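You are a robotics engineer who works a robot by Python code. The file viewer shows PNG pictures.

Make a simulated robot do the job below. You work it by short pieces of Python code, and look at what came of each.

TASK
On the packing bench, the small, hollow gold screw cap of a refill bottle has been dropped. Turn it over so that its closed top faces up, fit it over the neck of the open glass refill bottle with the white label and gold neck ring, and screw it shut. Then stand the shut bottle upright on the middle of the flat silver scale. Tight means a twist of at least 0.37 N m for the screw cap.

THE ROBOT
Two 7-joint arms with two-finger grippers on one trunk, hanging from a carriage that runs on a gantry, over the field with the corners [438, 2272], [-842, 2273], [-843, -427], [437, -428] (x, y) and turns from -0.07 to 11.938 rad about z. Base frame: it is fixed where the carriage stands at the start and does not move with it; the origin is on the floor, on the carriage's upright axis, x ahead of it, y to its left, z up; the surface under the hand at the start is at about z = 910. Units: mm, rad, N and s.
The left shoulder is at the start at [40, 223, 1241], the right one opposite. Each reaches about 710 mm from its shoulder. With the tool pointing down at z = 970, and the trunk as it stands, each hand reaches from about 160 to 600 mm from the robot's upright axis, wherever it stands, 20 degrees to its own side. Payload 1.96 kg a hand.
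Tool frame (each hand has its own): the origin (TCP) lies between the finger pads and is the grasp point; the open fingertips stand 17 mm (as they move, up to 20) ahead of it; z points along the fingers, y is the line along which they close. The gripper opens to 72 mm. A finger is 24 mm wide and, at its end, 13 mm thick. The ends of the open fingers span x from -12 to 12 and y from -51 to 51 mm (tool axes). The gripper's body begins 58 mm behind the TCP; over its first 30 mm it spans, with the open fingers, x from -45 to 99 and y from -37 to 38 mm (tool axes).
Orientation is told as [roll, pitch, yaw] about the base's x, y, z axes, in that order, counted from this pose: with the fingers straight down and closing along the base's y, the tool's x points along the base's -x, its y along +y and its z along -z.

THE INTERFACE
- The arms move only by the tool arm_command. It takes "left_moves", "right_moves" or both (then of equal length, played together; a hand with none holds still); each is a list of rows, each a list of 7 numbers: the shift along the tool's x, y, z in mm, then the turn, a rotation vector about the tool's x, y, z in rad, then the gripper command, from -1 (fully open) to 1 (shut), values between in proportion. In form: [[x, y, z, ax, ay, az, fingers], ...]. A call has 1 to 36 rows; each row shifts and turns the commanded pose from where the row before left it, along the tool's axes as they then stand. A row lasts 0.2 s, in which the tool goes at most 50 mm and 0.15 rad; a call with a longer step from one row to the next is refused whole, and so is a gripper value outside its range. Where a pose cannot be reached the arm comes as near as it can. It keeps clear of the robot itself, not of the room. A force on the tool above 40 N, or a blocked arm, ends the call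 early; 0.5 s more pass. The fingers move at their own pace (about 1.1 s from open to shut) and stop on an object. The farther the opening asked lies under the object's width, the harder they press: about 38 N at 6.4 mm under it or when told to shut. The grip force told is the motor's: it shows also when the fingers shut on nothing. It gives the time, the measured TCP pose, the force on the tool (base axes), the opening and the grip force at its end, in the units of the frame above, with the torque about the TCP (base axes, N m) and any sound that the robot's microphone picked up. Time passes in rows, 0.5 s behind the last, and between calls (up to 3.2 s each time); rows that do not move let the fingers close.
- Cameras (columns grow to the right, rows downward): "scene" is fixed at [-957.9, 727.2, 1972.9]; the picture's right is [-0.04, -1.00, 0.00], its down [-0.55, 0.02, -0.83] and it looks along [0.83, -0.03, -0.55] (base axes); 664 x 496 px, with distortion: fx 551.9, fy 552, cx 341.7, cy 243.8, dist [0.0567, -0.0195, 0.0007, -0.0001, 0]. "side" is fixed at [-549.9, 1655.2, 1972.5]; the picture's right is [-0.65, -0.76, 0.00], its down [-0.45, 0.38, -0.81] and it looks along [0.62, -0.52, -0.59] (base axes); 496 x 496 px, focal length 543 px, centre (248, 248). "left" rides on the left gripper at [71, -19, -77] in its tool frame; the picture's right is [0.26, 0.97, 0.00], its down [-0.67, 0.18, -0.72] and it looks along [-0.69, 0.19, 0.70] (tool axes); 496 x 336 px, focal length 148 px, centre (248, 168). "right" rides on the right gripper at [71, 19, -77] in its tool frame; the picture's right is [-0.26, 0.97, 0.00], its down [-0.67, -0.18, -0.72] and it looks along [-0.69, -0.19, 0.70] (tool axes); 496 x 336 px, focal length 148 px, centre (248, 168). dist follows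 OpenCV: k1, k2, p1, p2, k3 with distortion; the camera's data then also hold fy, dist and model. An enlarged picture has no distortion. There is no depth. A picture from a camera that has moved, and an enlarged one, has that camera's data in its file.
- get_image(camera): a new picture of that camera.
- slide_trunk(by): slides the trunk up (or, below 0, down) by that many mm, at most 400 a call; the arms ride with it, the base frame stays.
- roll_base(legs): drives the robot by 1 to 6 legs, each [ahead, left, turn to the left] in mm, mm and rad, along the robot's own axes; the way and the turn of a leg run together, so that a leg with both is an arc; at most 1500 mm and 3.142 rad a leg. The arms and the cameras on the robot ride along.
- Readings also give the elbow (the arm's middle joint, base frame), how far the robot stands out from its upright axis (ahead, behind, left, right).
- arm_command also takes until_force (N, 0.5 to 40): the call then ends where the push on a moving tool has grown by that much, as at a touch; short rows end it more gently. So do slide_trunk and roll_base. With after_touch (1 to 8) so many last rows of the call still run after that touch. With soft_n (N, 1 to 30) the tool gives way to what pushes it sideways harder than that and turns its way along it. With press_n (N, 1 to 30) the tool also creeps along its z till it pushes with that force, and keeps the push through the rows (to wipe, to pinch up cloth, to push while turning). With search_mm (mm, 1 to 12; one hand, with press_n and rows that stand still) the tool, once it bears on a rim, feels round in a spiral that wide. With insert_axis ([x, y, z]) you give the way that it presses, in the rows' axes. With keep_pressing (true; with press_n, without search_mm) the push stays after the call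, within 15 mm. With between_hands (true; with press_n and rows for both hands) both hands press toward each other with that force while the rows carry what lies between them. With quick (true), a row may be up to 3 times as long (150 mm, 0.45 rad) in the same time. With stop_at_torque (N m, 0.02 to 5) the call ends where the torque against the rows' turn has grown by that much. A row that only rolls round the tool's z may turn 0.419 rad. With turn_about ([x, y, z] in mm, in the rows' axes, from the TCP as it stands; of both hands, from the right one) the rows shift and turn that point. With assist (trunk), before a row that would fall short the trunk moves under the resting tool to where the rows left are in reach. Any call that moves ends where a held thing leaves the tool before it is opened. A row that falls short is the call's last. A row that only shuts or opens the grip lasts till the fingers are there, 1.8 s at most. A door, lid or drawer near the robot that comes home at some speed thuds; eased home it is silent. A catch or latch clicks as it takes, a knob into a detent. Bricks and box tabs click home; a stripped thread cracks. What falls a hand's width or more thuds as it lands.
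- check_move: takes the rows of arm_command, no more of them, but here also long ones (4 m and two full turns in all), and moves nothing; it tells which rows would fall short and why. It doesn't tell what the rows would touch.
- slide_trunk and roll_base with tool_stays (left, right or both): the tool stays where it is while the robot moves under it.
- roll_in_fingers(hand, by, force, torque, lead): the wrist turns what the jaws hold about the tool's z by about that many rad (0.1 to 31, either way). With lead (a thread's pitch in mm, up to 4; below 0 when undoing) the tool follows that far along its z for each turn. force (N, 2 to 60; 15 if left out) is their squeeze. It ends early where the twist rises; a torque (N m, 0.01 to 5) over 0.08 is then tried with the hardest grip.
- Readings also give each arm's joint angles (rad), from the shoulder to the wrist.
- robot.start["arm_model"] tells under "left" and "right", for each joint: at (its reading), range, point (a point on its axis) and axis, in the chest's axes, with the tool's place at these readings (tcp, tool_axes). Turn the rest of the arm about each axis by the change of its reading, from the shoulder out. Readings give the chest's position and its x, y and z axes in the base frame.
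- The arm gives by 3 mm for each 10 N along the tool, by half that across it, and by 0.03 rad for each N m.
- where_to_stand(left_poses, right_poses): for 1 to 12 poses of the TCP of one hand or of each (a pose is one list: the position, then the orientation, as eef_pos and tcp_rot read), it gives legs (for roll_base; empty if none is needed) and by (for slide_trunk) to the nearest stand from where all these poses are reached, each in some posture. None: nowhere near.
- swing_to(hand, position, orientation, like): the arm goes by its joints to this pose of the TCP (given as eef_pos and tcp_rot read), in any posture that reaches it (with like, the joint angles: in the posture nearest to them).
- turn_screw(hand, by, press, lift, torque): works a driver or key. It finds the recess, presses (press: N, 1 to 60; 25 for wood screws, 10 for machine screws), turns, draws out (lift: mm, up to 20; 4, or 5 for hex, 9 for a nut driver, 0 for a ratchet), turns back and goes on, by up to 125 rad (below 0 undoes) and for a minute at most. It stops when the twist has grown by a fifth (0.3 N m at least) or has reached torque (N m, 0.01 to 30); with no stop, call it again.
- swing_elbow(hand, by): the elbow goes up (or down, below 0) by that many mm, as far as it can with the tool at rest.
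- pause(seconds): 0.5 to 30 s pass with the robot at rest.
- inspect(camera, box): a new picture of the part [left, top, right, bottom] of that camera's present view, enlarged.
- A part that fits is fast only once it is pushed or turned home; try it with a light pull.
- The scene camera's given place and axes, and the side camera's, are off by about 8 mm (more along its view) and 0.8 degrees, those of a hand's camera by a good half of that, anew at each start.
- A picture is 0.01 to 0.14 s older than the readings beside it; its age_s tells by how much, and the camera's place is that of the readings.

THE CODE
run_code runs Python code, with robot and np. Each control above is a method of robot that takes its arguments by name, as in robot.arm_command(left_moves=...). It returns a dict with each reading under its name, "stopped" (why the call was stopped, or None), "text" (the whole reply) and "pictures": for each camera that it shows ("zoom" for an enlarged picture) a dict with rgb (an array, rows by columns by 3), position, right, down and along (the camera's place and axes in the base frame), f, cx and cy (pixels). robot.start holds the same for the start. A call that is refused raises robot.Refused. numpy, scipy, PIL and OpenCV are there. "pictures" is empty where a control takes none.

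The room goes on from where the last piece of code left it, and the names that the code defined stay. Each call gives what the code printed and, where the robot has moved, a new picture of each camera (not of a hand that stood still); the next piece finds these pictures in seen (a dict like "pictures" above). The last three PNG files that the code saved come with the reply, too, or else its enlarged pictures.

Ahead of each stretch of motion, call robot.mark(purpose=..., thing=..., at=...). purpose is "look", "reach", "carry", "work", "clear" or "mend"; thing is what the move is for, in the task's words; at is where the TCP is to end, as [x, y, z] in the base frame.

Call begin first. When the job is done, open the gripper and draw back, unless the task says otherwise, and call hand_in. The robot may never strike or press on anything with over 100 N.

Request:
begin()

```text
The code runs in /workdir/runs/start0.
clock: 0.0
left_eef_pos: [395.8, 320.2, 1219.3]
left_tcp_rot: [-0.001, -0.001, 0.0]
left_wrist_force: [0.1, 0.3, 0.1]
left_torque: [-0.03, 0.03, 0.01]
left_grip_width: 72.1
left_finger_force: 0.1
left_joint angles: [2.779, -0.021, -0.449, 1.656, -0.415, -1.131, -0.037]
left_elbow: [156.1, 229.8, 1475.2]
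right_eef_pos: [391.4, -56.8, 1235.5]
right_tcp_rot: [0.0, 0.0, 0.0]
right_wrist_force: [-0.2, 0.4, 0.5]
right_torque: [0.0, -0.02, -0.01]
right_grip_width: 71.8
right_finger_force: 0.0
right_joint angles: [2.609, -0.031, 0.852, 1.407, 1.049, -1.138, -0.22]
right_elbow: [187.6, -193.7, 1456.4]
trunk travel left (down, up): [-724.0, 116.0]
robot x, y, heading: [0.5, 1.8, 0.002]
stands out: [441.0, 94.0, 372.0, 284.0]
chest position: [0.8, 1.2, 1242.1]
chest axes: [[1.0, 0.0, 0.0], [0.0, 1.0, 0.0], [0.0, 0.0, 1.0]]
at 0 s; pictures: scene, right, left, side
```

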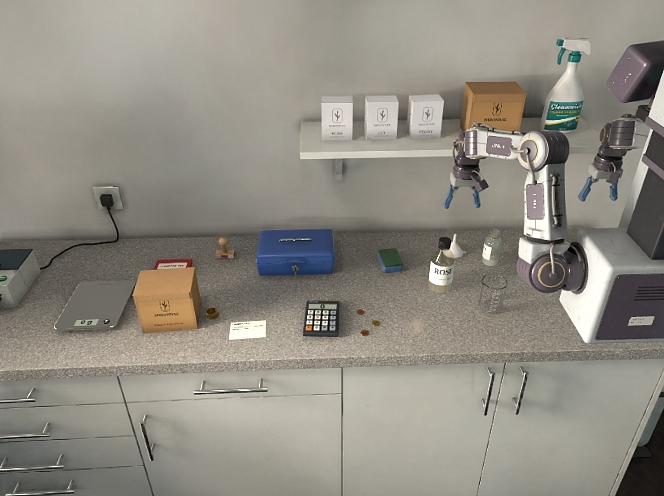

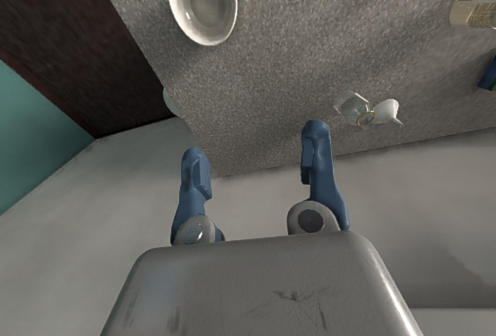

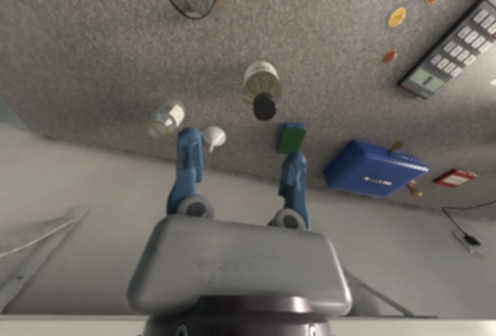

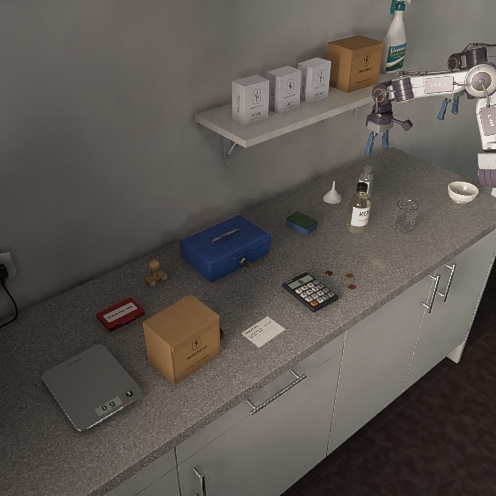

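```python
import numpy as np, cv2
from PIL import Image
print(robot.start.keys())
print(robot.start['arm_model'])
def save(p,name):
    Image.fromarray(np.asarray(p['rgb']).astype(np.uint8)).save(name)
Z={}
def insp(cam,box,name):
    r=robot.inspect(camera=cam,box=box)
    p=r['pictures']['zoom']
    Z[name]=p
    save(p,name+'.png')
    print(name,{k:(v if k!='rgb' else v.shape) for k,v in p.items()})
    return p
insp('scene',[180,280,250,340],'cap_scene')
insp('scene',[420,210,530,320],'bot_scene')
insp('side',[315,150,425,245],'bot_side')
```

```text
dict_keys(['stopped', 'text', 'clock', 'left_eef_pos', 'left_tcp_rot', 'left_wrist_force', 'left_torque', 'left_grip_width', 'left_finger_force', 'left_joint angles', 'left_elbow', 'right_eef_pos', 'right_tcp_rot', 'right_wrist_force', 'right_torque', 'right_grip_width', 'right_finger_force', 'right_joint angles', 'right_elbow', 'trunk travel left (down, up)', 'robot x, y, heading', 'stands out', 'chest position', 'chest axes', 'pictures', 'arm_model'])
{'left': {'at': [2.77839, -0.02129, -0.44925, 1.65614, -0.41574, -1.13062, -0.03752], 'range': [[-1.15192, 2.96706], [-0.40143, 2.56563], [-2.56563, 2.56563], [0.03491, 2.51327], [-1.46608, 1.46608], [-2.00713, 2.00713], [-3.00197, 3.00197]], 'point': [[40.0, 157.9, 0.0], [40.0, 222.7, 0.0], [67.8, 221.0, 73.1], [156.0, 229.2, 234.9], [333.5, 318.2, 180.5], [396.2, 320.6, 150.9], [396.2, 320.6, 95.9]], 'axis': [[0.0, -1.0, 0.0], [-0.9348, 0.0, 0.3553], [-0.3552, 0.0213, -0.9345], [-0.3991, 0.9006, 0.1722], [0.426, 0.0158, 0.9046], [0.0372, -0.9993, -0.0001], [0.0002, 0.0, 1.0]], 'slides': [False, False, False, False, False, False, False], 'tcp': [396.2, 320.6, -22.1], 'tool_axes': [[-1.0, 0.0003, 0.0002], [0.0003, 1.0, 0.0], [-0.0002, 0.0, -1.0]]}, 'right': {'at': [2.60962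, -0.03176, 0.85155, 1.40586, 1.04877, -1.13848, -0.22026], 'range': [[-1.15192, 2.96706], [-0.40143, 2.56563], [-2.56563, 2.56563], [0.03491, 2.51327], [-1.46608, 1.46608], [-2.00713, 2.00713], [-3.00197, 3.00197]], 'point': [[40.0, -157.9, 0.0], [40.0, -222.7, 0.0], [79.6, -220.2, 67.4], [187.5, -193.5, 214.7], [327.7, -43.7, 197.3], [389.2, -57.5, 168.2], [389.2, -57.5, 113.2]], 'axis': [[0.0, -1.0, 0.0], [0.8618, 0.0, -0.5072], [0.5069, 0.0317, 0.8614], [-0.659, 0.6585, 0.3636], [-0.4088, 0.0921, -0.9079], [-0.2186, -0.9758, -0.0006], [0.0, 0.0006, -1.0]], 'slides': [False, False, False, False, False, False, False], 'tcp': [389.2, -57.4, -4.8], 'tool_axes': [[-1.0, 0.0001, 0.0], [0.0001, 1.0, 0.0006], [0.0, 0.0006, -1.0]]}}
cap_scene {'position': array([-957.9,  727.2, 1972.9]), 'right': array([-0.039 , -0.9992,  0.    ]), 'down': array([-0.5502,  0.0215, -0.8348]), 'along': array([ 0.8341, -0.0326, -0.5506]), 'f': 4594.4, 'cx': 1382.0, 'cy': -299.9, 'age_s': 0.094, 'rgb': (498, 664, 3)}
bot_scene {'position': array([-957.9,  727.2, 1972.9]), 'right': array([-0.039 , -0.9992,  0.    ]), 'down': array([-0.5502,  0.0215, -0.8348]), 'along': array([ 0.8341, -0.0326, -0.5506]), 'f': 2505.2, 'cx': -270.2, 'cy': 153.1, 'age_s': 0.094, 'rgb': (498, 664, 3)}
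bot_side {'position': array([-549.9, 1655.2, 1972.5]), 'right': array([-0.6459, -0.7634,  0.    ]), 'down': array([-0.4487,  0.3797, -0.809 ]), 'along': array([ 0.6176, -0.5226, -0.5878]), 'f': 2448.2, 'cx': -302.1, 'cy': 475.7, 'age_s': 0.1, 'rgb': (496, 496, 3)}
at 0 s; pictures: cap_scene.png, bot_scene.png, bot_side.png
```

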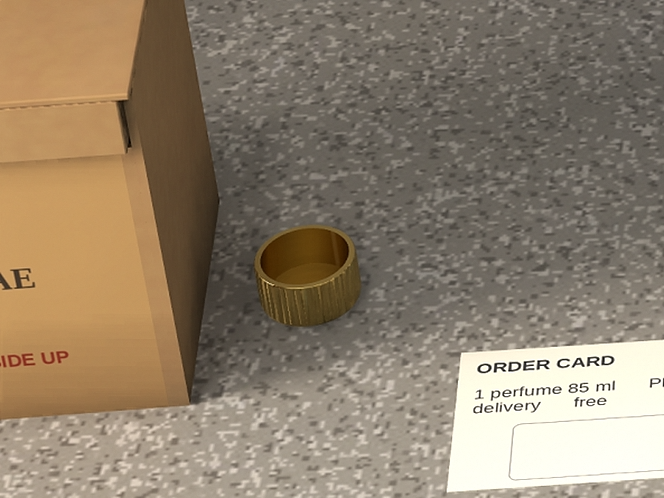

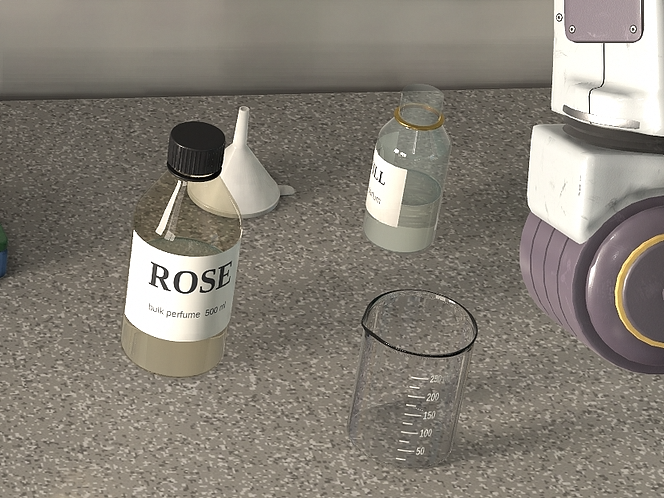

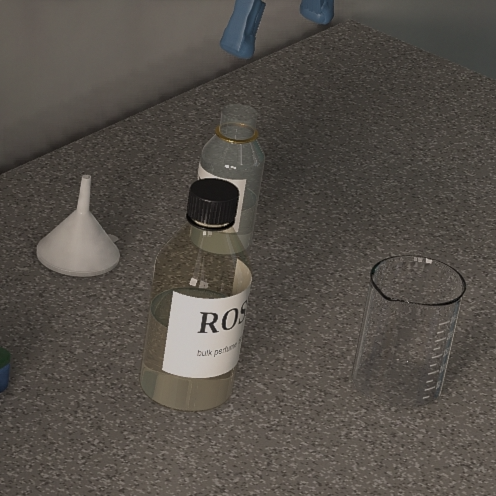

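```python
insp('side',[135,285,245,395],'cap_side')
insp('left',[130,80,250,170],'bot_left')
insp('right',[315,75,415,145],'bot_right')
```

```text
cap_side {'position': array([-549.9, 1655.2, 1972.5]), 'right': array([-0.6459, -0.7634,  0.    ]), 'down': array([-0.4487,  0.3797, -0.809 ]), 'along': array([ 0.6176, -0.5226, -0.5878]), 'f': 2448.2, 'cx': 509.5, 'cy': -166.8, 'age_s': 0.1, 'rgb': (496, 496, 3)}
bot_left {'position': array([ 325.3,  301.3, 1295.2]), 'right': array([-2.619e-01,  9.650e-01, -9.000e-04]), 'down': array([0.6742, 0.1837, 0.7154]), 'along': array([ 0.6905,  0.1868, -0.6987]), 'f': 553.7, 'cx': 464.5, 'cy': 328.5, 'age_s': 0.101, 'rgb': (336, 496, 3)}
bot_right {'position': array([ 318.4,  -38.8, 1313. ]), 'right': array([ 2.612e-01,  9.653e-01, -3.000e-04]), 'down': array([ 0.6745, -0.1822,  0.7154]), 'along': array([ 0.6906, -0.1871, -0.6987]), 'f': 711.9, 'cx': -313.6, 'cy': 446.4, 'age_s': 0.076, 'rgb': (336, 496, 3)}
at 0 s; pictures: cap_side.png, bot_left.png, bot_right.png
```

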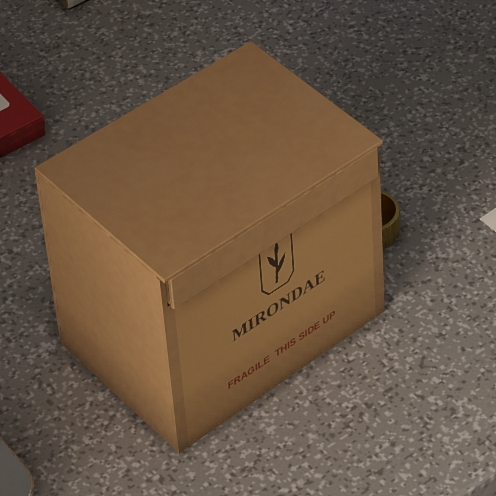

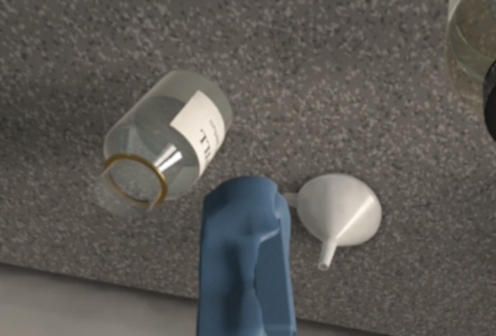

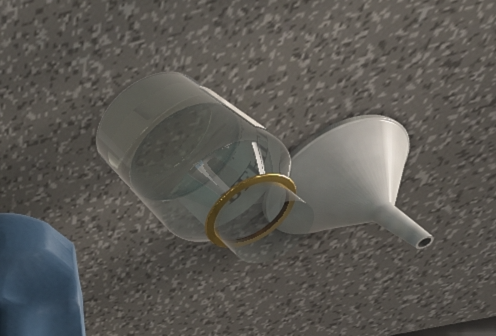

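```python
insp('scene',[40,240,240,360],'scale_scene')
insp('side',[30,325,155,450],'scale_side')
insp('scene',[465,220,520,275],'bot_scene2')
```

```text
scale_scene {'position': array([-957.9,  727.2, 1972.9]), 'right': array([-0.039 , -0.9992,  0.    ]), 'down': array([-0.5502,  0.0215, -0.8348]), 'along': array([ 0.8341, -0.0326, -0.5506]), 'f': 1869.6, 'cx': 1006.8, 'cy': 59.7, 'age_s': 0.094, 'rgb': (498, 664, 3)}
scale_side {'position': array([-549.9, 1655.2, 1972.5]), 'right': array([-0.6459, -0.7634,  0.    ]), 'down': array([-0.4487,  0.3797, -0.809 ]), 'along': array([ 0.6176, -0.5226, -0.5878]), 'f': 2154.4, 'cx': 865.0, 'cy': -305.5, 'age_s': 0.1, 'rgb': (496, 496, 3)}
bot_scene2 {'position': array([-957.9,  727.2, 1972.9]), 'right': array([-0.039 , -0.9992,  0.    ]), 'down': array([-0.5502,  0.0215, -0.8348]), 'along': array([ 0.8341, -0.0326, -0.5506]), 'f': 5014.0, 'cx': -1031.9, 'cy': 215.5, 'age_s': 0.094, 'rgb': (498, 664, 3)}
at 0 s; pictures: scale_scene.png, scale_side.png, bot_scene2.png
```

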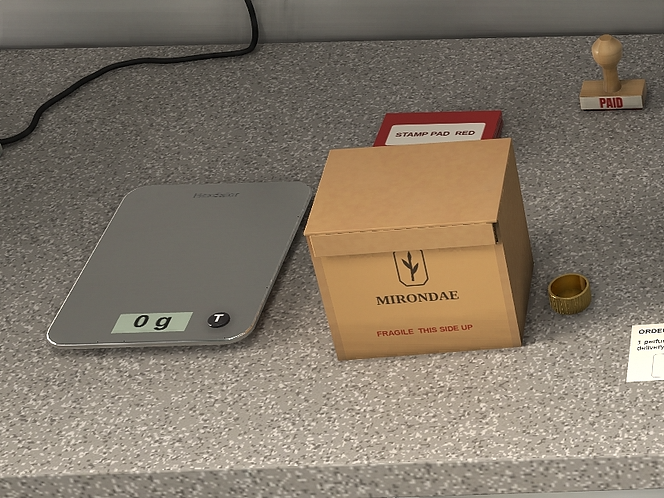

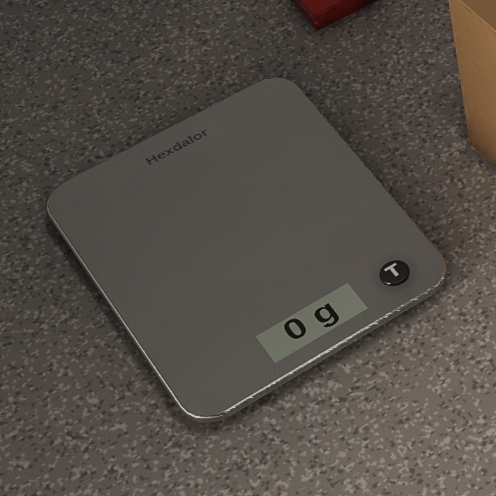

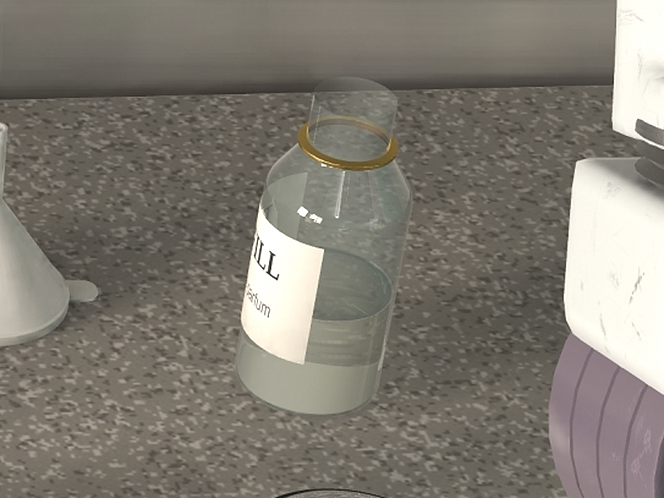

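```python
def ray(p,u,v):
    d=np.array(p['along'])+np.array(p['right'])*(u-p['cx'])/p['f']+np.array(p['down'])*(v-p['cy'])/p['f']
    return np.array(p['position'],float), d/np.linalg.norm(d)
def onz(p,u,v,z):
    o,d=ray(p,u,v); return o+d*(z-o[2])/d[2]
def tri(*obs):
    A=np.zeros((3,3));b=np.zeros(3);rs=[]
    for p,u,v in obs:
        o,d=ray(p,u,v); M=np.eye(3)-np.outer(d,d); A+=M;b+=M@o; rs.append((o,M))
    X=np.linalg.solve(A,b)
    return X,[round(float(np.linalg.norm(M@(X-o))),1) for o,M in rs]
def proj(p,X):
    d=np.array(X,float)-p['position']; z=d@p['along']
    return np.array([p['cx']+p['f']*(d@p['right'])/z, p['cy']+p['f']*(d@p['down'])/z])
np.set_printoptions(precision=1,suppress=True)
print('ring',tri((Z['bot_scene2'],349,143),(Z['bot_side'],237,133),(Z['bot_left'],134,181),(Z['bot_right'],251,211)))
print('ring hands',tri((Z['bot_left'],134,181),(Z['bot_right'],251,211)))
print('ring fixed',tri((Z['bot_scene2'],349,143),(Z['bot_side'],237,133)))
print('funnel tip',tri((Z['bot_scene'],244,108),(Z['bot_side'],86,177),(Z['bot_left'],324,266),(Z['bot_right'],424,241)))
print('funnel tip hands',tri((Z['bot_left'],324,266),(Z['bot_right'],424,241)))
print('funnel tip fixed',tri((Z['bot_scene'],244,108),(Z['bot_side'],86,177)))
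print('neck top',tri((Z['bot_scene2'],356,98),(Z['bot_side'],238,113)))
print('bottle base',onz(Z['bot_scene2'],308,375,910), onz(Z['bot_left'],190,112,910), onz(Z['bot_right'],150,120,910))
print('rose cap',tri((Z['bot_scene'],197,136),(Z['bot_side'],213,192)))
print('beaker rim',tri((Z['bot_scene'],419,322),(Z['bot_side'],418,280)))
S=Z['scale_scene'];C=Z['cap_side']
for n,a,b in [('box top near right',(498,222),(382,144)),('top near left',(304,235),(167,282)),('top far left',(329,149),(36,168)),('top far right',(511,139),(250,42)),('bot near right',(522,346),(384,309)),('bot near left',(339,360),(180,452))]:
    print(n,tri((S,*a),(C,*b)))
print('box far right bottom',onz(Z['cap_scene'],219,200,910),'near right bottom',onz(Z['cap_scene'],190,402,910))
for z in (910,925,930):
  print('cap rim',z,onz(Z['cap_scene'],305,257,z),onz(Z['cap_scene'],254,260,z),onz(Z['cap_scene'],356,254,z))
print('cap bottom front',onz(Z['cap_scene'],312,325,910))
print('T',tri((S,218,319),(Z['scale_side'],394,271)))
print('0',tri((S,140,322),(Z['scale_side'],295,329)))
print('Hexd',tri((S,216,196),(Z['scale_side'],177,147)))
```

```text
ring (array([ 532. ,  166.7, 1015.3]), [11.1, 6.8, 3.7, 2.5])
ring hands (array([ 533.5,  164.1, 1016.4]), [0.9, 0.9])
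ring fixed (array([ 514.3,  181.5, 1026.3]), [6.1, 6.1])
funnel tip (array([594.3, 275.1, 985.7]), [12.3, 7.0, 5.1, 1.6])
funnel tip hands (array([592.3, 270.4, 989.6]), [0.0, 0.0])
funnel tip fixed (array([575.7, 290.1, 998.2]), [6.7, 6.7])
neck top (array([ 516.5,  181. , 1043.5]), [6.0, 6.0])
bottle base [526.8 176.7 910. ] [544.6 158.2 910. ] [534.8 167.3 910. ]
rose cap (array([ 390.6,  371.1, 1094.7]), [5.5, 5.5])
beaker rim (array([ 290.9,  241.1, 1015.7]), [5.5, 5.5])
box top near right (array([ 230.2, 1083. , 1054.1]), [8.2, 8.2])
top near left (array([ 216.4, 1230.4, 1057.6]), [9.1, 9.1])
top far left (array([ 326.5, 1239.2, 1061.2]), [9.2, 9.2])
top far right (array([ 339.6, 1091.9, 1058. ]), [9.3, 9.3])
bot near right (array([ 234.3, 1083.1,  920.8]), [9.5, 9.5])
bot near left (array([ 222.9, 1230.8,  921.2]), [9.8, 9.8])
box far right bottom [ 341.4 1096.2  910. ] near right bottom [ 233.6 1087.6  910. ]
cap rim 910 [ 308.5 1060.3  910. ] [ 307.5 1078.1  910. ] [ 309.4 1042.4  910. ]
cap rim 925 [ 290.6 1055.6  925. ] [ 289.7 1073.1  925. ] [ 291.5 1038.   925. ]
cap rim 930 [ 284.6 1054.   930. ] [ 283.7 1071.5  930. ] [ 285.5 1036.5  930. ]
cap bottom front [ 271.8 1052.1  910. ]
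T (array([ 255.8, 1334.8,  941.7]), [10.6, 10.6])
0 (array([ 256.7, 1399.3,  940.3]), [11.1, 11.1])
Hexd (array([ 427. , 1389.6,  941.9]), [11.5, 11.5])
at 0 s; pictures: none, as the robot has not moved
```

```python
insp('scene',[290,60,664,260],'shelf_scene')
insp('side',[180,0,496,220],'shelf_side')
insp('scene',[430,115,640,225],'hands_scene')
```

```text
shelf_scene {'position': array([-957.9,  727.2, 1972.9]), 'right': array([-0., -1.,  0.]), 'down': array([-0.6,  0. , -0.8]), 'along': array([ 0.8, -0. , -0.6]), 'f': 993.9, 'cx': 93.0, 'cy': 398.9, 'age_s': 0.094, 'rgb': (498, 664, 3)}
shelf_side {'position': array([-549.9, 1655.2, 1972.5]), 'right': array([-0.6, -0.8,  0. ]), 'down': array([-0.4,  0.4, -0.8]), 'along': array([ 0.6, -0.5, -0.6]), 'f': 852.2, 'cx': 106.7, 'cy': 389.3, 'age_s': 0.1, 'rgb': (496, 496, 3)}
hands_scene {'position': array([-957.9,  727.2, 1972.9]), 'right': array([-0., -1.,  0.]), 'down': array([-0.6,  0. , -0.8]), 'along': array([ 0.8, -0. , -0.6]), 'f': 1778.0, 'cx': -283.3, 'cy': 485.6, 'age_s': 0.094, 'rgb': (498, 664, 3)}
at 0 s; pictures: shelf_scene.png, shelf_side.png, hands_scene.png
```

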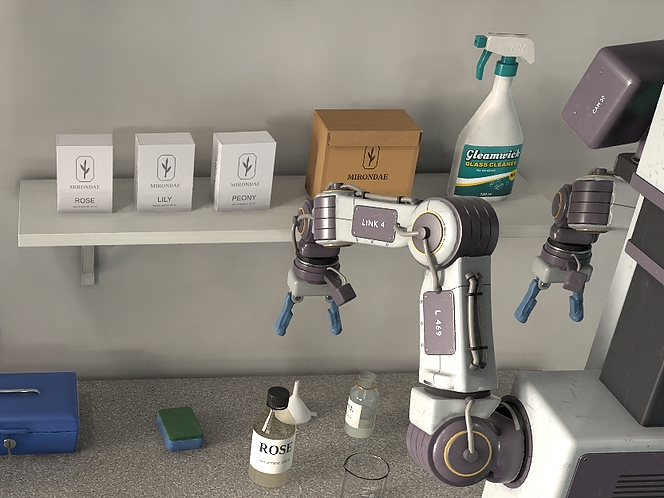

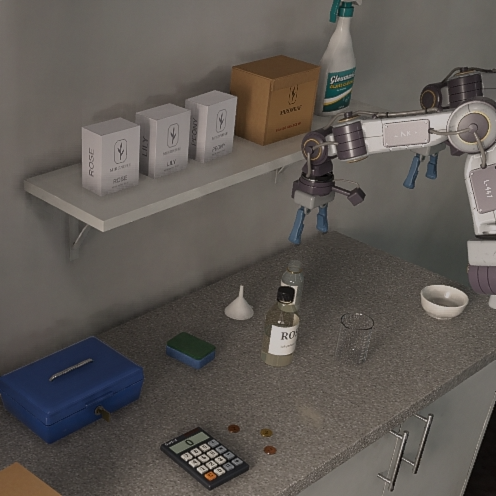

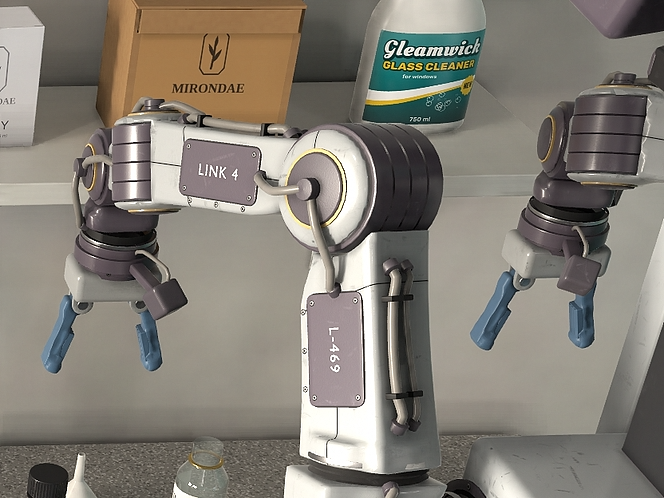

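```python
insp('side',[355,70,475,170],'hands_side')
insp('left',[370,0,496,105],'calc_left')
insp('left',[270,110,496,215],'blue_left')
```

```text
hands_side {'position': array([-549.9, 1655.2, 1972.5]), 'right': array([-0.6, -0.8,  0. ]), 'down': array([-0.4,  0.4, -0.8]), 'along': array([ 0.6, -0.5, -0.6]), 'f': 2244.2, 'cx': -442.3, 'cy': 777.1, 'age_s': 0.1, 'rgb': (496, 496, 3)}
calc_left {'position': array([ 325.3,  301.3, 1295.2]), 'right': array([-0.3,  1. , -0. ]), 'down': array([0.7, 0.2, 0.7]), 'along': array([ 0.7,  0.2, -0.7]), 'f': 474.6, 'cx': -297.6, 'cy': 537.6, 'age_s': 0.101, 'rgb': (336, 496, 3)}
blue_left {'position': array([ 325.3,  301.3, 1295.2]), 'right': array([-0.3,  1. , -0. ]), 'down': array([0.7, 0.2, 0.7]), 'along': array([ 0.7,  0.2, -0.7]), 'f': 325.5, 'cx': -48.3, 'cy': 180.1, 'age_s': 0.101, 'rgb': (336, 496, 3)}
at 0 s; pictures: hands_side.png, calc_left.png, blue_left.png
```

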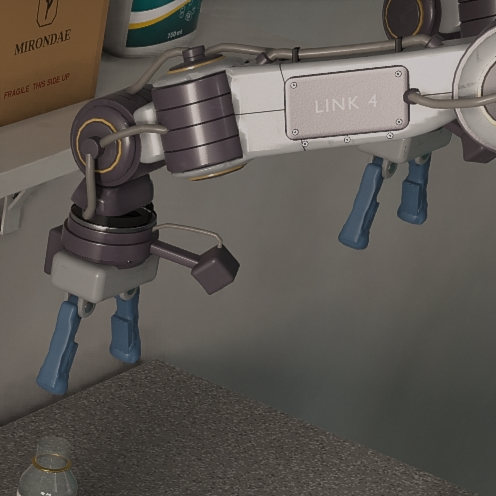

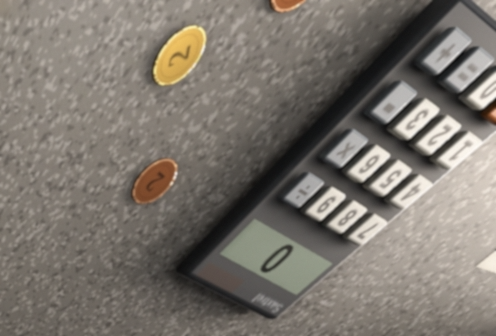

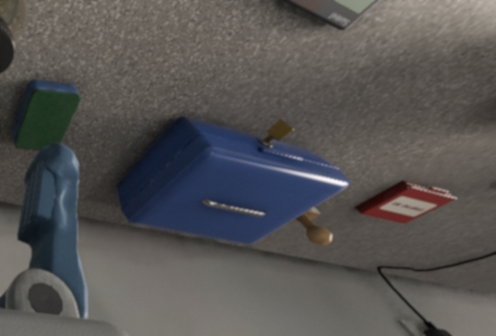

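```python
insp('scene',[285,240,415,345],'calc_scene')
insp('side',[265,205,375,315],'calc_side')
insp('scene',[140,220,345,300],'blue_scene')
```

```text
calc_scene {'position': array([-957.9,  727.2, 1972.9]), 'right': array([-0., -1.,  0.]), 'down': array([-0.6,  0. , -0.8]), 'along': array([ 0.8, -0. , -0.6]), 'f': 2624.9, 'cx': 292.6, 'cy': 17.9, 'age_s': 0.094, 'rgb': (498, 664, 3)}
calc_side {'position': array([-549.9, 1655.2, 1972.5]), 'right': array([-0.6, -0.8,  0. ]), 'down': array([-0.4,  0.4, -0.8]), 'along': array([ 0.6, -0.5, -0.6]), 'f': 2448.2, 'cx': -76.7, 'cy': 193.9, 'age_s': 0.1, 'rgb': (496, 496, 3)}
blue_scene {'position': array([-957.9,  727.2, 1972.9]), 'right': array([-0., -1.,  0.]), 'down': array([-0.6,  0. , -0.8]), 'along': array([ 0.8, -0. , -0.6]), 'f': 1800.6, 'cx': 653.1, 'cy': 196.2, 'age_s': 0.094, 'rgb': (498, 664, 3)}
at 0 s; pictures: calc_scene.png, calc_side.png, blue_scene.png
```

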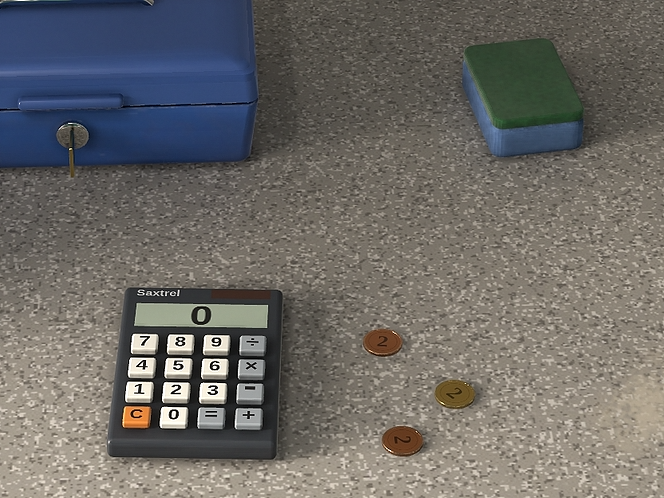

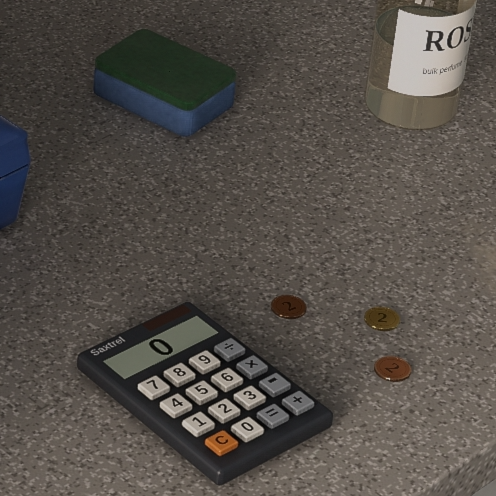

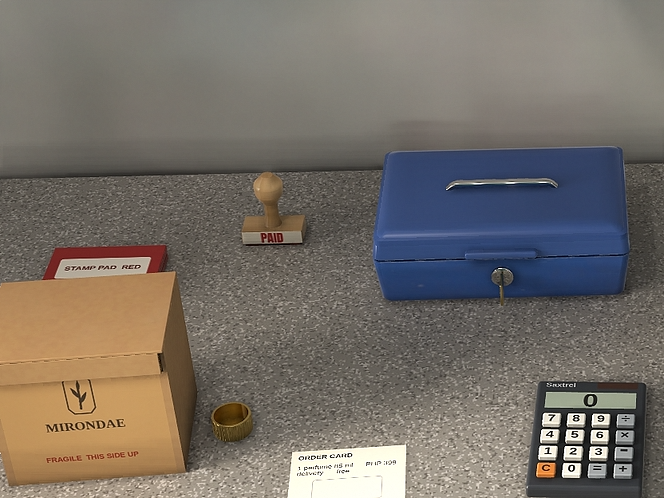

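```python
from scipy.optimize import least_squares
from scipy.spatial.transform import Rotation as Rot
np.set_printoptions(precision=3,suppress=True,linewidth=160)
def camof(n):
    for c in ('scene','side','left','right'):
        if c in n: return c
def corr(p,c6):
    # c6: shift in camera axes (mm), rotvec in camera axes
    Rm=np.stack([p['right'],p['down'],p['along']],1)
    U,_,Vt=np.linalg.svd(Rm); Rm=U@Vt
    q=dict(p); q['position']=np.array(p['position'])+Rm@c6[:3]
    R2=Rm@Rot.from_rotvec(c6[3:]).as_matrix()
    q['right'],q['down'],q['along']=R2.T
    return q
OBS={
'ring':[('bot_scene2',349,143),('bot_side',237,133),('bot_left',134,181),('bot_right',251,211)],
'funnel':[('bot_scene',244,108),('bot_side',86,177),('bot_left',324,266),('bot_right',424,241)],
'neck':[('bot_scene2',356,98),('bot_side',238,113)],
'rose':[('bot_scene',197,136),('bot_side',213,192)],
'beaker':[('bot_scene',419,322),('bot_side',418,280)],
'b_tnr':[('scale_scene',498,222),('cap_side',382,144)],
'b_tnl':[('scale_scene',304,235),('cap_side',167,282)],
'b_tfl':[('scale_scene',329,149),('cap_side',36,168)],
'b_tfr':[('scale_scene',511,139),('cap_side',250,42)],
'b_bnr':[('scale_scene',522,346),('cap_side',384,309)],
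'b_bnl':[('scale_scene',339,360),('cap_side',180,452)],
'T':[('scale_scene',218,318),('scale_side',394,270)],
's0':[('scale_scene',140,322),('scale_side',295,329)],
'hex':[('scale_scene',216,196),('scale_side',177,147)],
'coin1':[('calc_scene',382,341),('calc_side',288,306),('calc_left',155,181)],
'coin2':[('calc_scene',455,393),('calc_side',382,318),('calc_left',180,55)],
'coin3':[('calc_scene',402,439),('calc_side',393,368)],
'calc0':[('calc_scene',201,315),('calc_side',162,347),('calc_left',276,259)],
'calc+':[('calc_scene',248,415),('calc_side',297,399),('calc_left',447,50)],
'calcC':[('calc_scene',136,414),('calc_side',221,440)],
'Lf+':[('hands_scene',50,370),('hands_side',52,388)],
'Lf-':[('hands_scene',153,367),('hands_side',126,358)],
'Rf+':[('hands_scene',481,346),('hands_side',353,244)],
'Rf-':[('hands_scene',581,344),('hands_side',411,219)],
'shelf_nl':[('shelf_scene',18,234),('shelf_side',104,222)],
'shelf_fl':[('shelf_scene',21,180),('shelf_side',24,181)],
}
PRI={'coin1':(None,None,912,2),'coin2':(None,None,912,2),'coin3':(None,None,912,2),'b_bnr':(None,None,910,2),'b_bnl':(None,None,910,2),
'Lf+':(395.8,320.2+44,1219.3-16,2),'Lf-':(395.8,320.2-44,1219.3-16,2),'Rf+':(391.4,-56.8+44,1235.5-16,2),'Rf-':(391.4,-56.8-44,1235.5-16,2)}
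CAMS=['scene','side','left','right']
def bundle():
    names=list(OBS)
    X0=np.array([tri(*[(Z[n],u,v) for n,u,v in OBS[k]])[0] for k in names])
    def res(x):
        cc={c:x[6*i:6*i+6]*np.array([1,1,1,1e-3,1e-3,1e-3]) for i,c in enumerate(CAMS)}
        P={n:corr(Z[n],cc[camof(n)]) for n in set(o[0] for k in names for o in OBS[k])}
        X=x[24:].reshape(-1,3); r=[]
        for k,Xk in zip(names,X):
            for n,u,v in OBS[k]:
                r+=list((proj(P[n],Xk)-[u,v])/(3 if 'f+' in k or 'f-' in k else 1.5))
            if k in PRI:
                for j in range(3):
                    if PRI[k][j] is not None: r.append((Xk[j]-PRI[k][j])/PRI[k][3])
        for i,c in enumerate(CAMS):
            s=1 if i<2 else .55
            r+=list(x[6*i:6*i+6]/(s*np.array([5,5,9,9,9,9])))
        return np.array(r)
    s=least_squares(res,np.r_[np.zeros(24),X0.ravel()])
    cc={c:s.x[6*i:6*i+6]*np.array([1,1,1,1e-3,1e-3,1e-3]) for i,c in enumerate(CAMS)}
    return cc,dict(zip(names,s.x[24:].reshape(-1,3))),s
CC,PT,s=bundle()
print(s.cost,len(s.fun)); print(CC)
for k in PT: print(k,PT[k].round(1))
def P(n): return corr(Z[n],CC[camof(n)])
print('box far right bottom',onz(P('cap_scene'),219,200,910),'near right bottom',onz(P('cap_scene'),190,402,910))
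for z in (926,928,930):
  print('cap rim',z,onz(P('cap_scene'),305,257,z),onz(P('cap_scene'),254,260,z),onz(P('cap_scene'),356,254,z),onz(P('cap_scene'),302,288,z))
print('cap bottom front',onz(P('cap_scene'),306,325,910))
print('bottle base',onz(P('bot_scene2'),308,375,910), onz(P('bot_left'),190,112,910), onz(P('bot_right'),150,120,910))
print('shelf edge',onz(P('shelf_scene'),540,224,PT['shelf_nl'][2]))
print('wall',onz(P('shelf_scene'),200,376,910),onz(P('blue_scene'),200,174,910))
print('bench edge',onz(P('scale_scene'),20,474,910),onz(P('scale_scene'),640,450,910),onz(P('shelf_side'),470,360,910))
print('bowl',onz(P('shelf_side'),444,296,960))
```

```text
8.517035457570111 161
{'scene': array([ 2.932, -0.882,  7.914,  0.005,  0.007,  0.004]), 'side': array([-0.207,  0.399,  1.74 , -0.002, -0.001, -0.005]), 'left': array([ 1.318,  1.157, -8.487,  0.   ,  0.003,  0.001]), 'right': array([-1.506,  0.511,  3.343, -0.001, -0.002,  0.   ])}
ring [ 535.1  160.7 1014.2]
funnel [597.7 270.1 984.7]
neck [ 538.1  159.7 1031. ]
rose [ 408.6  354.1 1084.3]
beaker [ 306.4  223.9 1005.5]
b_tnr [ 246.1 1073.9 1043.8]
b_tnl [ 233.  1222.6 1046.7]
b_tfl [ 346.1 1231.4 1048.8]
b_tfr [ 358.6 1082.4 1046.5]
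b_bnr [ 249.9 1074.1  910. ]
b_bnl [ 238.9 1223.2  909.8]
T [ 273.6 1328.   930.2]
s0 [ 275.  1393.3  927.5]
hex [ 450.2 1383.6  926.7]
coin1 [298.5 608.8 911.6]
coin2 [248.4 568.5 911.4]
coin3 [207.7 604.  912.3]
calc0 [311.3 720.4 926.3]
calc+ [212.3 694.5 931.2]
calcC [216.8 760.4 930.9]
Lf+ [ 396.2  365.3 1203.3]
Lf- [ 395.9  276.3 1202.9]
Rf+ [ 391.   -12.8 1219.8]
Rf- [ 391.2 -101.1 1219.5]
shelf_nl [ 504.2  773.3 1331. ]
shelf_fl [ 745.5  771.8 1328.8]
box far right bottom [ 358.941 1082.338  910.   ] near right bottom [ 250.243 1074.418  910.   ]
cap rim 926 [ 306.191 1041.692  926.   ] [ 305.383 1059.274  926.   ] [ 307.    1024.079  926.   ] [ 289.501 1040.258  926.   ]
cap rim 928 [ 303.781 1041.083  928.   ] [ 302.975 1058.631  928.   ] [ 304.589 1023.504  928.   ] [ 287.123 1039.652  928.   ]
cap rim 930 [ 301.371 1040.473  930.   ] [ 300.566 1057.988  930.   ] [ 302.177 1022.929  930.   ] [ 284.745 1039.045  930.   ]
cap bottom front [ 288.555 1040.762  910.   ]
bottle base [539.579 158.606 910.   ] [542.566 157.018 910.   ] [536.57  163.157 910.   ]
shelf edge [ 506.82   -65.3   1331.019]
wall [744.344 426.912 910.   ] [ 737.041 1141.122  910.   ]
bench edge [ 119.357 1436.871  910.   ] [123.029 960.99  910.   ] [129.922  25.38  910.   ]
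bowl [284.828 -96.039 960.   ]
at 0 s; pictures: none, as the robot has not moved
```

```python
insp('right',[155,105,365,255],'fing_right')
insp('left',[150,115,330,240],'fing_left')
insp('side',[358,100,420,162],'hand2_side')
AM=robot.start['arm_model']
def fk(hand,q,chest=np.zeros(3)):
    m=AM[hand]; R=np.eye(3); t=np.zeros(3); pts=[];axs=[]
    for i in range(7):
        p=R@np.array(m['point'][i])+t; a=R@np.array(m['axis'][i]); a=a/np.linalg.norm(a)
        pts.append(p+chest);axs.append(a)
        Ri=Rot.from_rotvec(a*(q[i]-m['at'][i])).as_matrix()
        R=Ri@R; t=Ri@(t-p)+p
    return R@np.array(m['tcp'])+t+chest, R@np.array(m['tool_axes']).T, np.array(pts), np.array(axs)
R0=np.diag([-1.,1,-1])
def rpy2R(r): return Rot.from_euler('xyz',r).as_matrix()@R0
def R2rpy(R): return Rot.from_matrix(R@R0).as_euler('xyz')
def frame(z,x):
    z=np.array(z,float);z/=np.linalg.norm(z);x=np.array(x,float);x=x-z*(x@z);x/=np.linalg.norm(x)
    return np.stack([x,np.cross(z,x),z],1)
st=robot.start
for h in('left','right'):
    p,R,pts,_=fk(h,st[h+'_joint angles'],np.array(st['chest position'])); print(p,st[h+'_eef_pos'],R2rpy(R)); print(pts)
r=robot.check_move(right_moves=[[0,0,100,0,0,0,-1]])
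print(r)
```

```text
fing_right {'position': array([ 318.4,  -38.8, 1313. ]), 'right': array([ 0.261,  0.965, -0.   ]), 'down': array([ 0.674, -0.182,  0.715]), 'along': array([ 0.691, -0.187, -0.699]), 'f': 332.2, 'cx': 221.1, 'cy': 141.1, 'age_s': 0.076, 'rgb': (336, 496, 3)}
fing_left {'position': array([ 325.3,  301.3, 1295.2]), 'right': array([-0.262,  0.965, -0.001]), 'down': array([0.674, 0.184, 0.715]), 'along': array([ 0.691,  0.187, -0.699]), 'f': 398.7, 'cx': 269.5, 'cy': 142.5, 'age_s': 0.101, 'rgb': (336, 496, 3)}
hand2_side {'position': array([-549.9, 1655.2, 1972.5]), 'right': array([-0.646, -0.763,  0.   ]), 'down': array([-0.449,  0.38 , -0.809]), 'along': array([ 0.618, -0.523, -0.588]), 'f': 4343.5, 'cx': -880.0, 'cy': 1184.0, 'age_s': 0.1, 'rgb': (496, 496, 3)}
[ 396.991  321.857 1220.216] [395.8, 320.2, 1219.3] [-0.    -0.     0.001]
[[  40.8    159.1   1242.1  ]
 [  40.8    223.9   1242.1  ]
 [  68.556  222.223 1315.217]
 [ 156.659  230.469 1477.068]
 [ 334.212  319.425 1422.77 ]
 [ 396.932  321.858 1393.216]
 [ 396.951  321.858 1338.216]]
[ 389.849  -56.326 1236.971] [391.4, -56.8, 1235.5] [ 0.001  0.001 -0.   ]
[[  40.8   -156.7   1242.1  ]
 [  40.8   -221.5   1242.1  ]
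 [  80.443 -219.059 1309.477]
 [ 188.436 -192.489 1456.732]
 [ 328.549  -42.629 1439.158]
 [ 390.011  -56.415 1409.971]
 [ 389.96   -56.418 1354.971]]
{'stopped': None, 'text': 'every row is in reach', 'every row is in reach': '', 'pictures': {}}
at 0 s; pictures: scene, side, fing_right.png, fing_left.png, hand2_side.png
```

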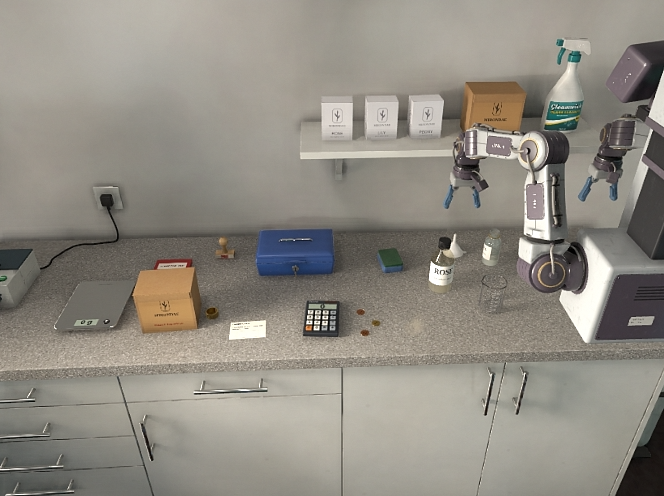

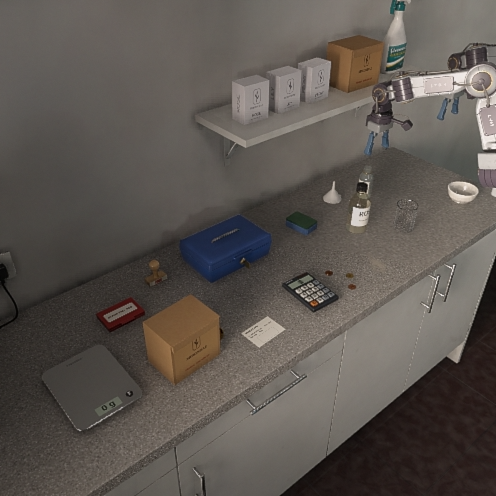

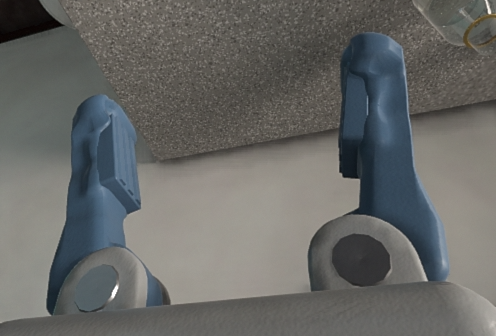

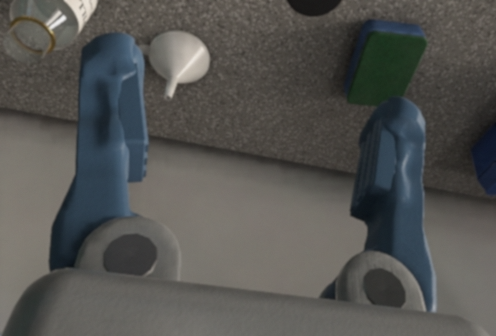

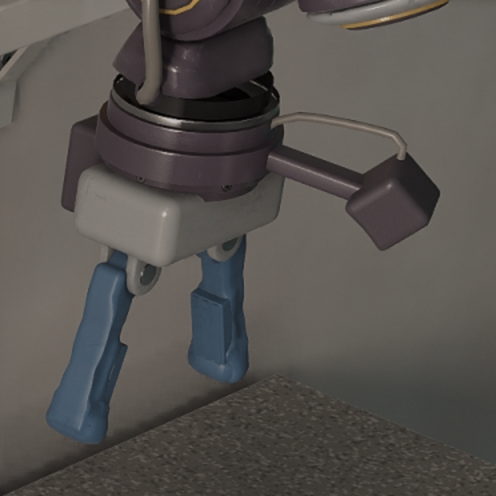

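```python
insp('right',[165,140,235,210],'fA_right')
insp('right',[280,112,355,192],'fB_right')
insp('scene',[438,170,490,215],'f_scene')
```

```text
fA_right {'position': array([ 318.4,  -38.8, 1313. ]), 'right': array([ 0.261,  0.965, -0.   ]), 'down': array([ 0.674, -0.182,  0.715]), 'along': array([ 0.691, -0.187, -0.699]), 'f': 711.9, 'cx': 478.4, 'cy': 134.4, 'age_s': 0.076, 'rgb': (336, 496, 3)}
fB_right {'position': array([ 318.4,  -38.8, 1313. ]), 'right': array([ 0.261,  0.965, -0.   ]), 'down': array([ 0.674, -0.182,  0.715]), 'along': array([ 0.691, -0.187, -0.699]), 'f': 622.9, 'cx': -43.9, 'cy': 235.2, 'age_s': 0.076, 'rgb': (336, 496, 3)}
f_scene {'position': array([-957.9,  727.2, 1972.9]), 'right': array([-0.039, -0.999,  0.   ]), 'down': array([-0.55 ,  0.021, -0.835]), 'along': array([ 0.834, -0.033, -0.551]), 'f': 6123.2, 'cx': -1020.6, 'cy': 816.7, 'age_s': 0.094, 'rgb': (498, 664, 3)}
at 0 s; pictures: fA_right.png, fB_right.png, f_scene.png
```

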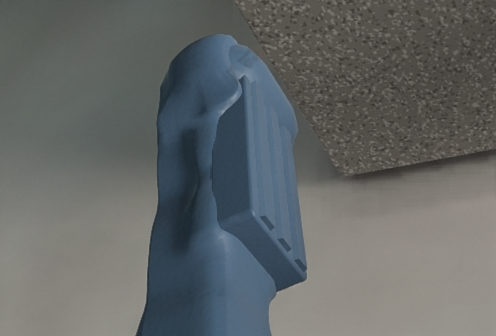

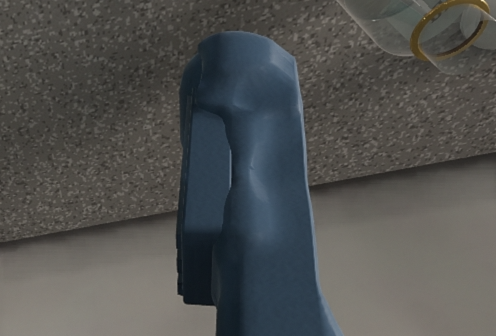

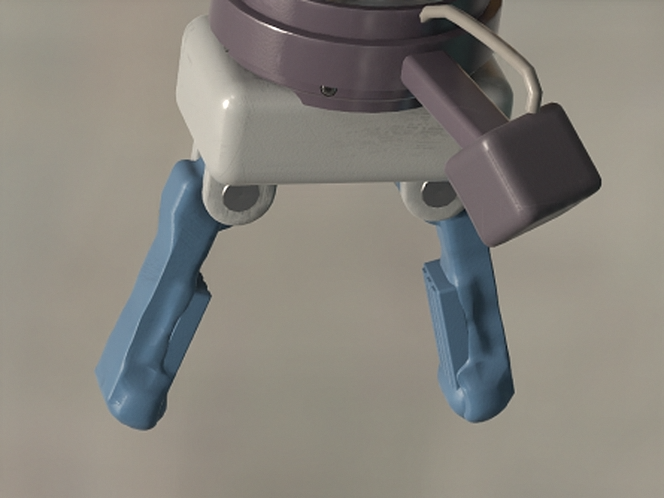

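```python
def toolcam(p,hand):
    q=dict(p)
    if hand=='right':
        q['position']=np.array([71,19,-77.]);q['right']=np.array([-.2612,.9653,0]);q['down']=np.array([-.6745,-.1825,-.7154]);q['along']=np.array([-.6906,-.1869,.6987])
    else:
        q['position']=np.array([71,-19,-77.]);q['right']=np.array([.2612,.9653,0]);q['down']=np.array([-.6745,.1825,-.7154]);q['along']=np.array([-.6906,.1869,.6987])
    return q
def mirror(p):
    q=dict(p)
    for k in('position','right','down','along'): q[k]=p[k]*np.array([1,-1,1])
    return q
for h in ('left','right'):
    p=robot.start['pictures'][h]; R=rpy2R(st[h+'_tcp_rot']); print(R.T@(p['position']-np.array(st[h+'_eef_pos'])),R.T@p['right'],R.T@p['down'],R.T@p['along'])
A=mirror(toolcam(Z['fA_right'],'right'));B=toolcam(Z['fB_right'],'right')
print('pad near',tri((A,251,213),(B,184,303)))
print('pad far',tri((A,243,78),(B,190,97)))
print('tip',tri((A,218,35),(B,235,32)))
F=toolcam(Z['fing_right'],'right')
print('pivot',tri((mirror(F),97,288),(F,361,259)))
```

```text
[ 70.424 -18.976 -75.952] [ 0.262  0.965 -0.   ] [-0.675  0.183 -0.715] [-0.69   0.187  0.699]
[ 73.   18.  -77.5] [-0.261  0.965  0.   ] [-0.674 -0.182 -0.715] [-0.691 -0.187  0.699]
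pad near (array([  6.259,  29.223, -24.435]), [4.9, 4.9])
pad far (array([ 1.454, 42.66 , 17.338]), [0.6, 0.6])
tip (array([-4.154, 58.063, 42.526]), [0.2, 0.2])
pivot (array([  2.623,  29.183, -47.711]), [0.0, 0.0])
at 0 s; pictures: none, as the robot has not moved
```

```python
from scipy.spatial.transform import Slerp
d2r=np.pi/180
def rowsfrom(p0,Ra,poses):
    rows=[];p=np.array(p0,float);R=Ra
    for q,Q,g in poses:
        rows.append([*map(float,R.T@(np.array(q)-p)),*map(float,Rot.from_matrix(R.T@Q).as_rotvec()),float(g)])
        p=np.array(q,float);R=Q
    return rows
def azframe(psi,th,camup):
    h=np.array([np.cos(psi),np.sin(psi),0]);z=h*np.sin(th)+np.array([0,0,-np.cos(th)])
    x=h*np.cos(th)+np.array([0,0,np.sin(th)])
    return frame(z,x if camup else -x)
def yawR(y): return rpy2R([0,0,y])
def ik(hand,p,R,chest,q0,w=0.02):
    rg=np.array(AM[hand]['range']);mid=rg.mean(1);half=(rg[:,1]-rg[:,0])/2
    def res(q):
        t,Q,_,_=fk(hand,q,chest)
        return np.r_[(t-p)/100,Rot.from_matrix(R.T@Q).as_rotvec(),w*((q-mid)/half)**3*np.array([1,1,1,1,1,1,.2]),w*.7*(q-q0)]
    s=least_squares(res,np.clip(q0,rg[:,0]+1e-3,rg[:,1]-1e-3),bounds=(rg[:,0],rg[:,1]))
    return s.x,np.linalg.norm(s.fun[:6])
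def track(hand,q,chest,poses,n=6):
    p,R,_,_=fk(hand,q,chest)
    for P1,R1,_ in poses:
        sl=Slerp([0,1],Rot.from_matrix([R,R1]));em=0
        for t in np.linspace(0,1,n+1)[1:]:
            q,e=ik(hand,p+(P1-p)*t,sl(t).as_matrix(),chest,q);em=max(em,e)
        p,R=P1,R1
        print(hand,np.round(P1),q.round(2),'err',round(em,3),'elbow',fk(hand,q,chest)[2][3].round())
    return q
TH=20*d2r
cap=np.array([305,1041.5,918.5])
Rpick=azframe(88*d2r,TH,False)
pick=cap-16*Rpick[:,2]
def handover(H,fw=14*d2r,dn=0):
    zR=np.array([np.sin(fw)*np.cos(dn),np.cos(fw)*np.cos(dn),-np.sin(dn)]);RR=frame(zR,[-1,0,0])
    a=-(RR[:,2]*np.cos(TH)+RR[:,0]*np.sin(TH))
    RL=frame(a,RR[:,1])
    return H-16*RR[:,2],RR,H-13.5*a,RL
qL0=np.array(st['left_joint angles']);qR0=np.array(st['right_joint angles'])
for base,H in [((-40,1050),(340,1050,1160)),((-60,1080),(340,1080,1200))]:
    B=np.array([*base,0.]);chest=B+[0,0,1242];H=np.array(H,float)
    pR,RR,pL,RL=handover(H)
    Rp=[(pick-100*Rpick[:,2],Rpick,-.5),(pick,Rpick,-.5),(pick-80*Rpick[:,2],Rpick,1),(pR,RR,1)]
    Lp=[(pL-80*RL[:,2],RL,-.5),(pL,RL,-.5)]
    track('right',qR0,chest,Rp);track('left',qL0,chest,Lp)
    rr=rowsfrom(np.array(st['right_eef_pos'])+B,R0,Rp+[Rp[-1]])
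    l0=(np.array(st['left_eef_pos'])+B,R0,-1)
    ll=rowsfrom(l0[0],R0,[l0,l0,l0]+Lp)
    print(robot.check_move(right_moves=rr,left_moves=ll)['text'])
```

```text
right [ 304. 1002. 1028.] [ 2.08  0.4   0.95  2.02  0.65 -0.24 -1.47] err 0.0 elbow [ 225.  747. 1350.]
right [ 305. 1036.  934.] [ 1.75  0.25  0.97  1.81  0.64 -0.05 -1.57] err 0.0 elbow [ 257.  785. 1272.]
right [ 304. 1009. 1009.] [ 1.97  0.4   1.02  1.98  0.72 -0.18 -1.51] err 0.0 elbow [ 236.  748. 1325.]
right [ 336. 1034. 1160.] [ 1.46  0.96  1.34  2.13 -0.2  -0.18 -0.23] err 0.0 elbow [ 170.  629. 1217.]
left [ 330. 1143. 1160.] [ 1.95  1.04  0.69  2.03 -0.54 -0.58  1.5 ] err 0.0 elbow [ 145. 1488. 1276.]
left [ 339. 1063. 1160.] [ 1.79  0.81  0.88  2.   -0.52 -0.35  1.5 ] err 0.0 elbow [ 195. 1446. 1268.]
every row is in reach
right [ 304. 1002. 1028.] [ 2.11  0.46  0.88  1.97  0.64 -0.3  -1.58] err 0.0 elbow [ 198.  760. 1351.]
right [ 305. 1036.  934.] [ 1.78  0.32  0.91  1.78  0.6  -0.11 -1.66] err 0.0 elbow [ 232.  796. 1277.]
right [ 304. 1009. 1009.] [ 1.99  0.47  0.96  1.94  0.7  -0.24 -1.62] err 0.0 elbow [ 208.  760. 1327.]
right [ 336. 1064. 1200.] [ 1.56  0.94  1.4   2.07 -0.13 -0.2  -0.1 ] err 0.0 elbow [ 155.  663. 1235.]
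left [ 330. 1173. 1200.] [ 1.96  1.06  0.86  1.98 -0.43 -0.61  1.6 ] err 0.0 elbow [ 122. 1520. 1280.]
left [ 339. 1093. 1200.] [ 1.83  0.82  1.01  1.94 -0.42 -0.39  1.61] err 0.0 elbow [ 172. 1477. 1278.]
every row is in reach
at 0 s; pictures: scene, side
```

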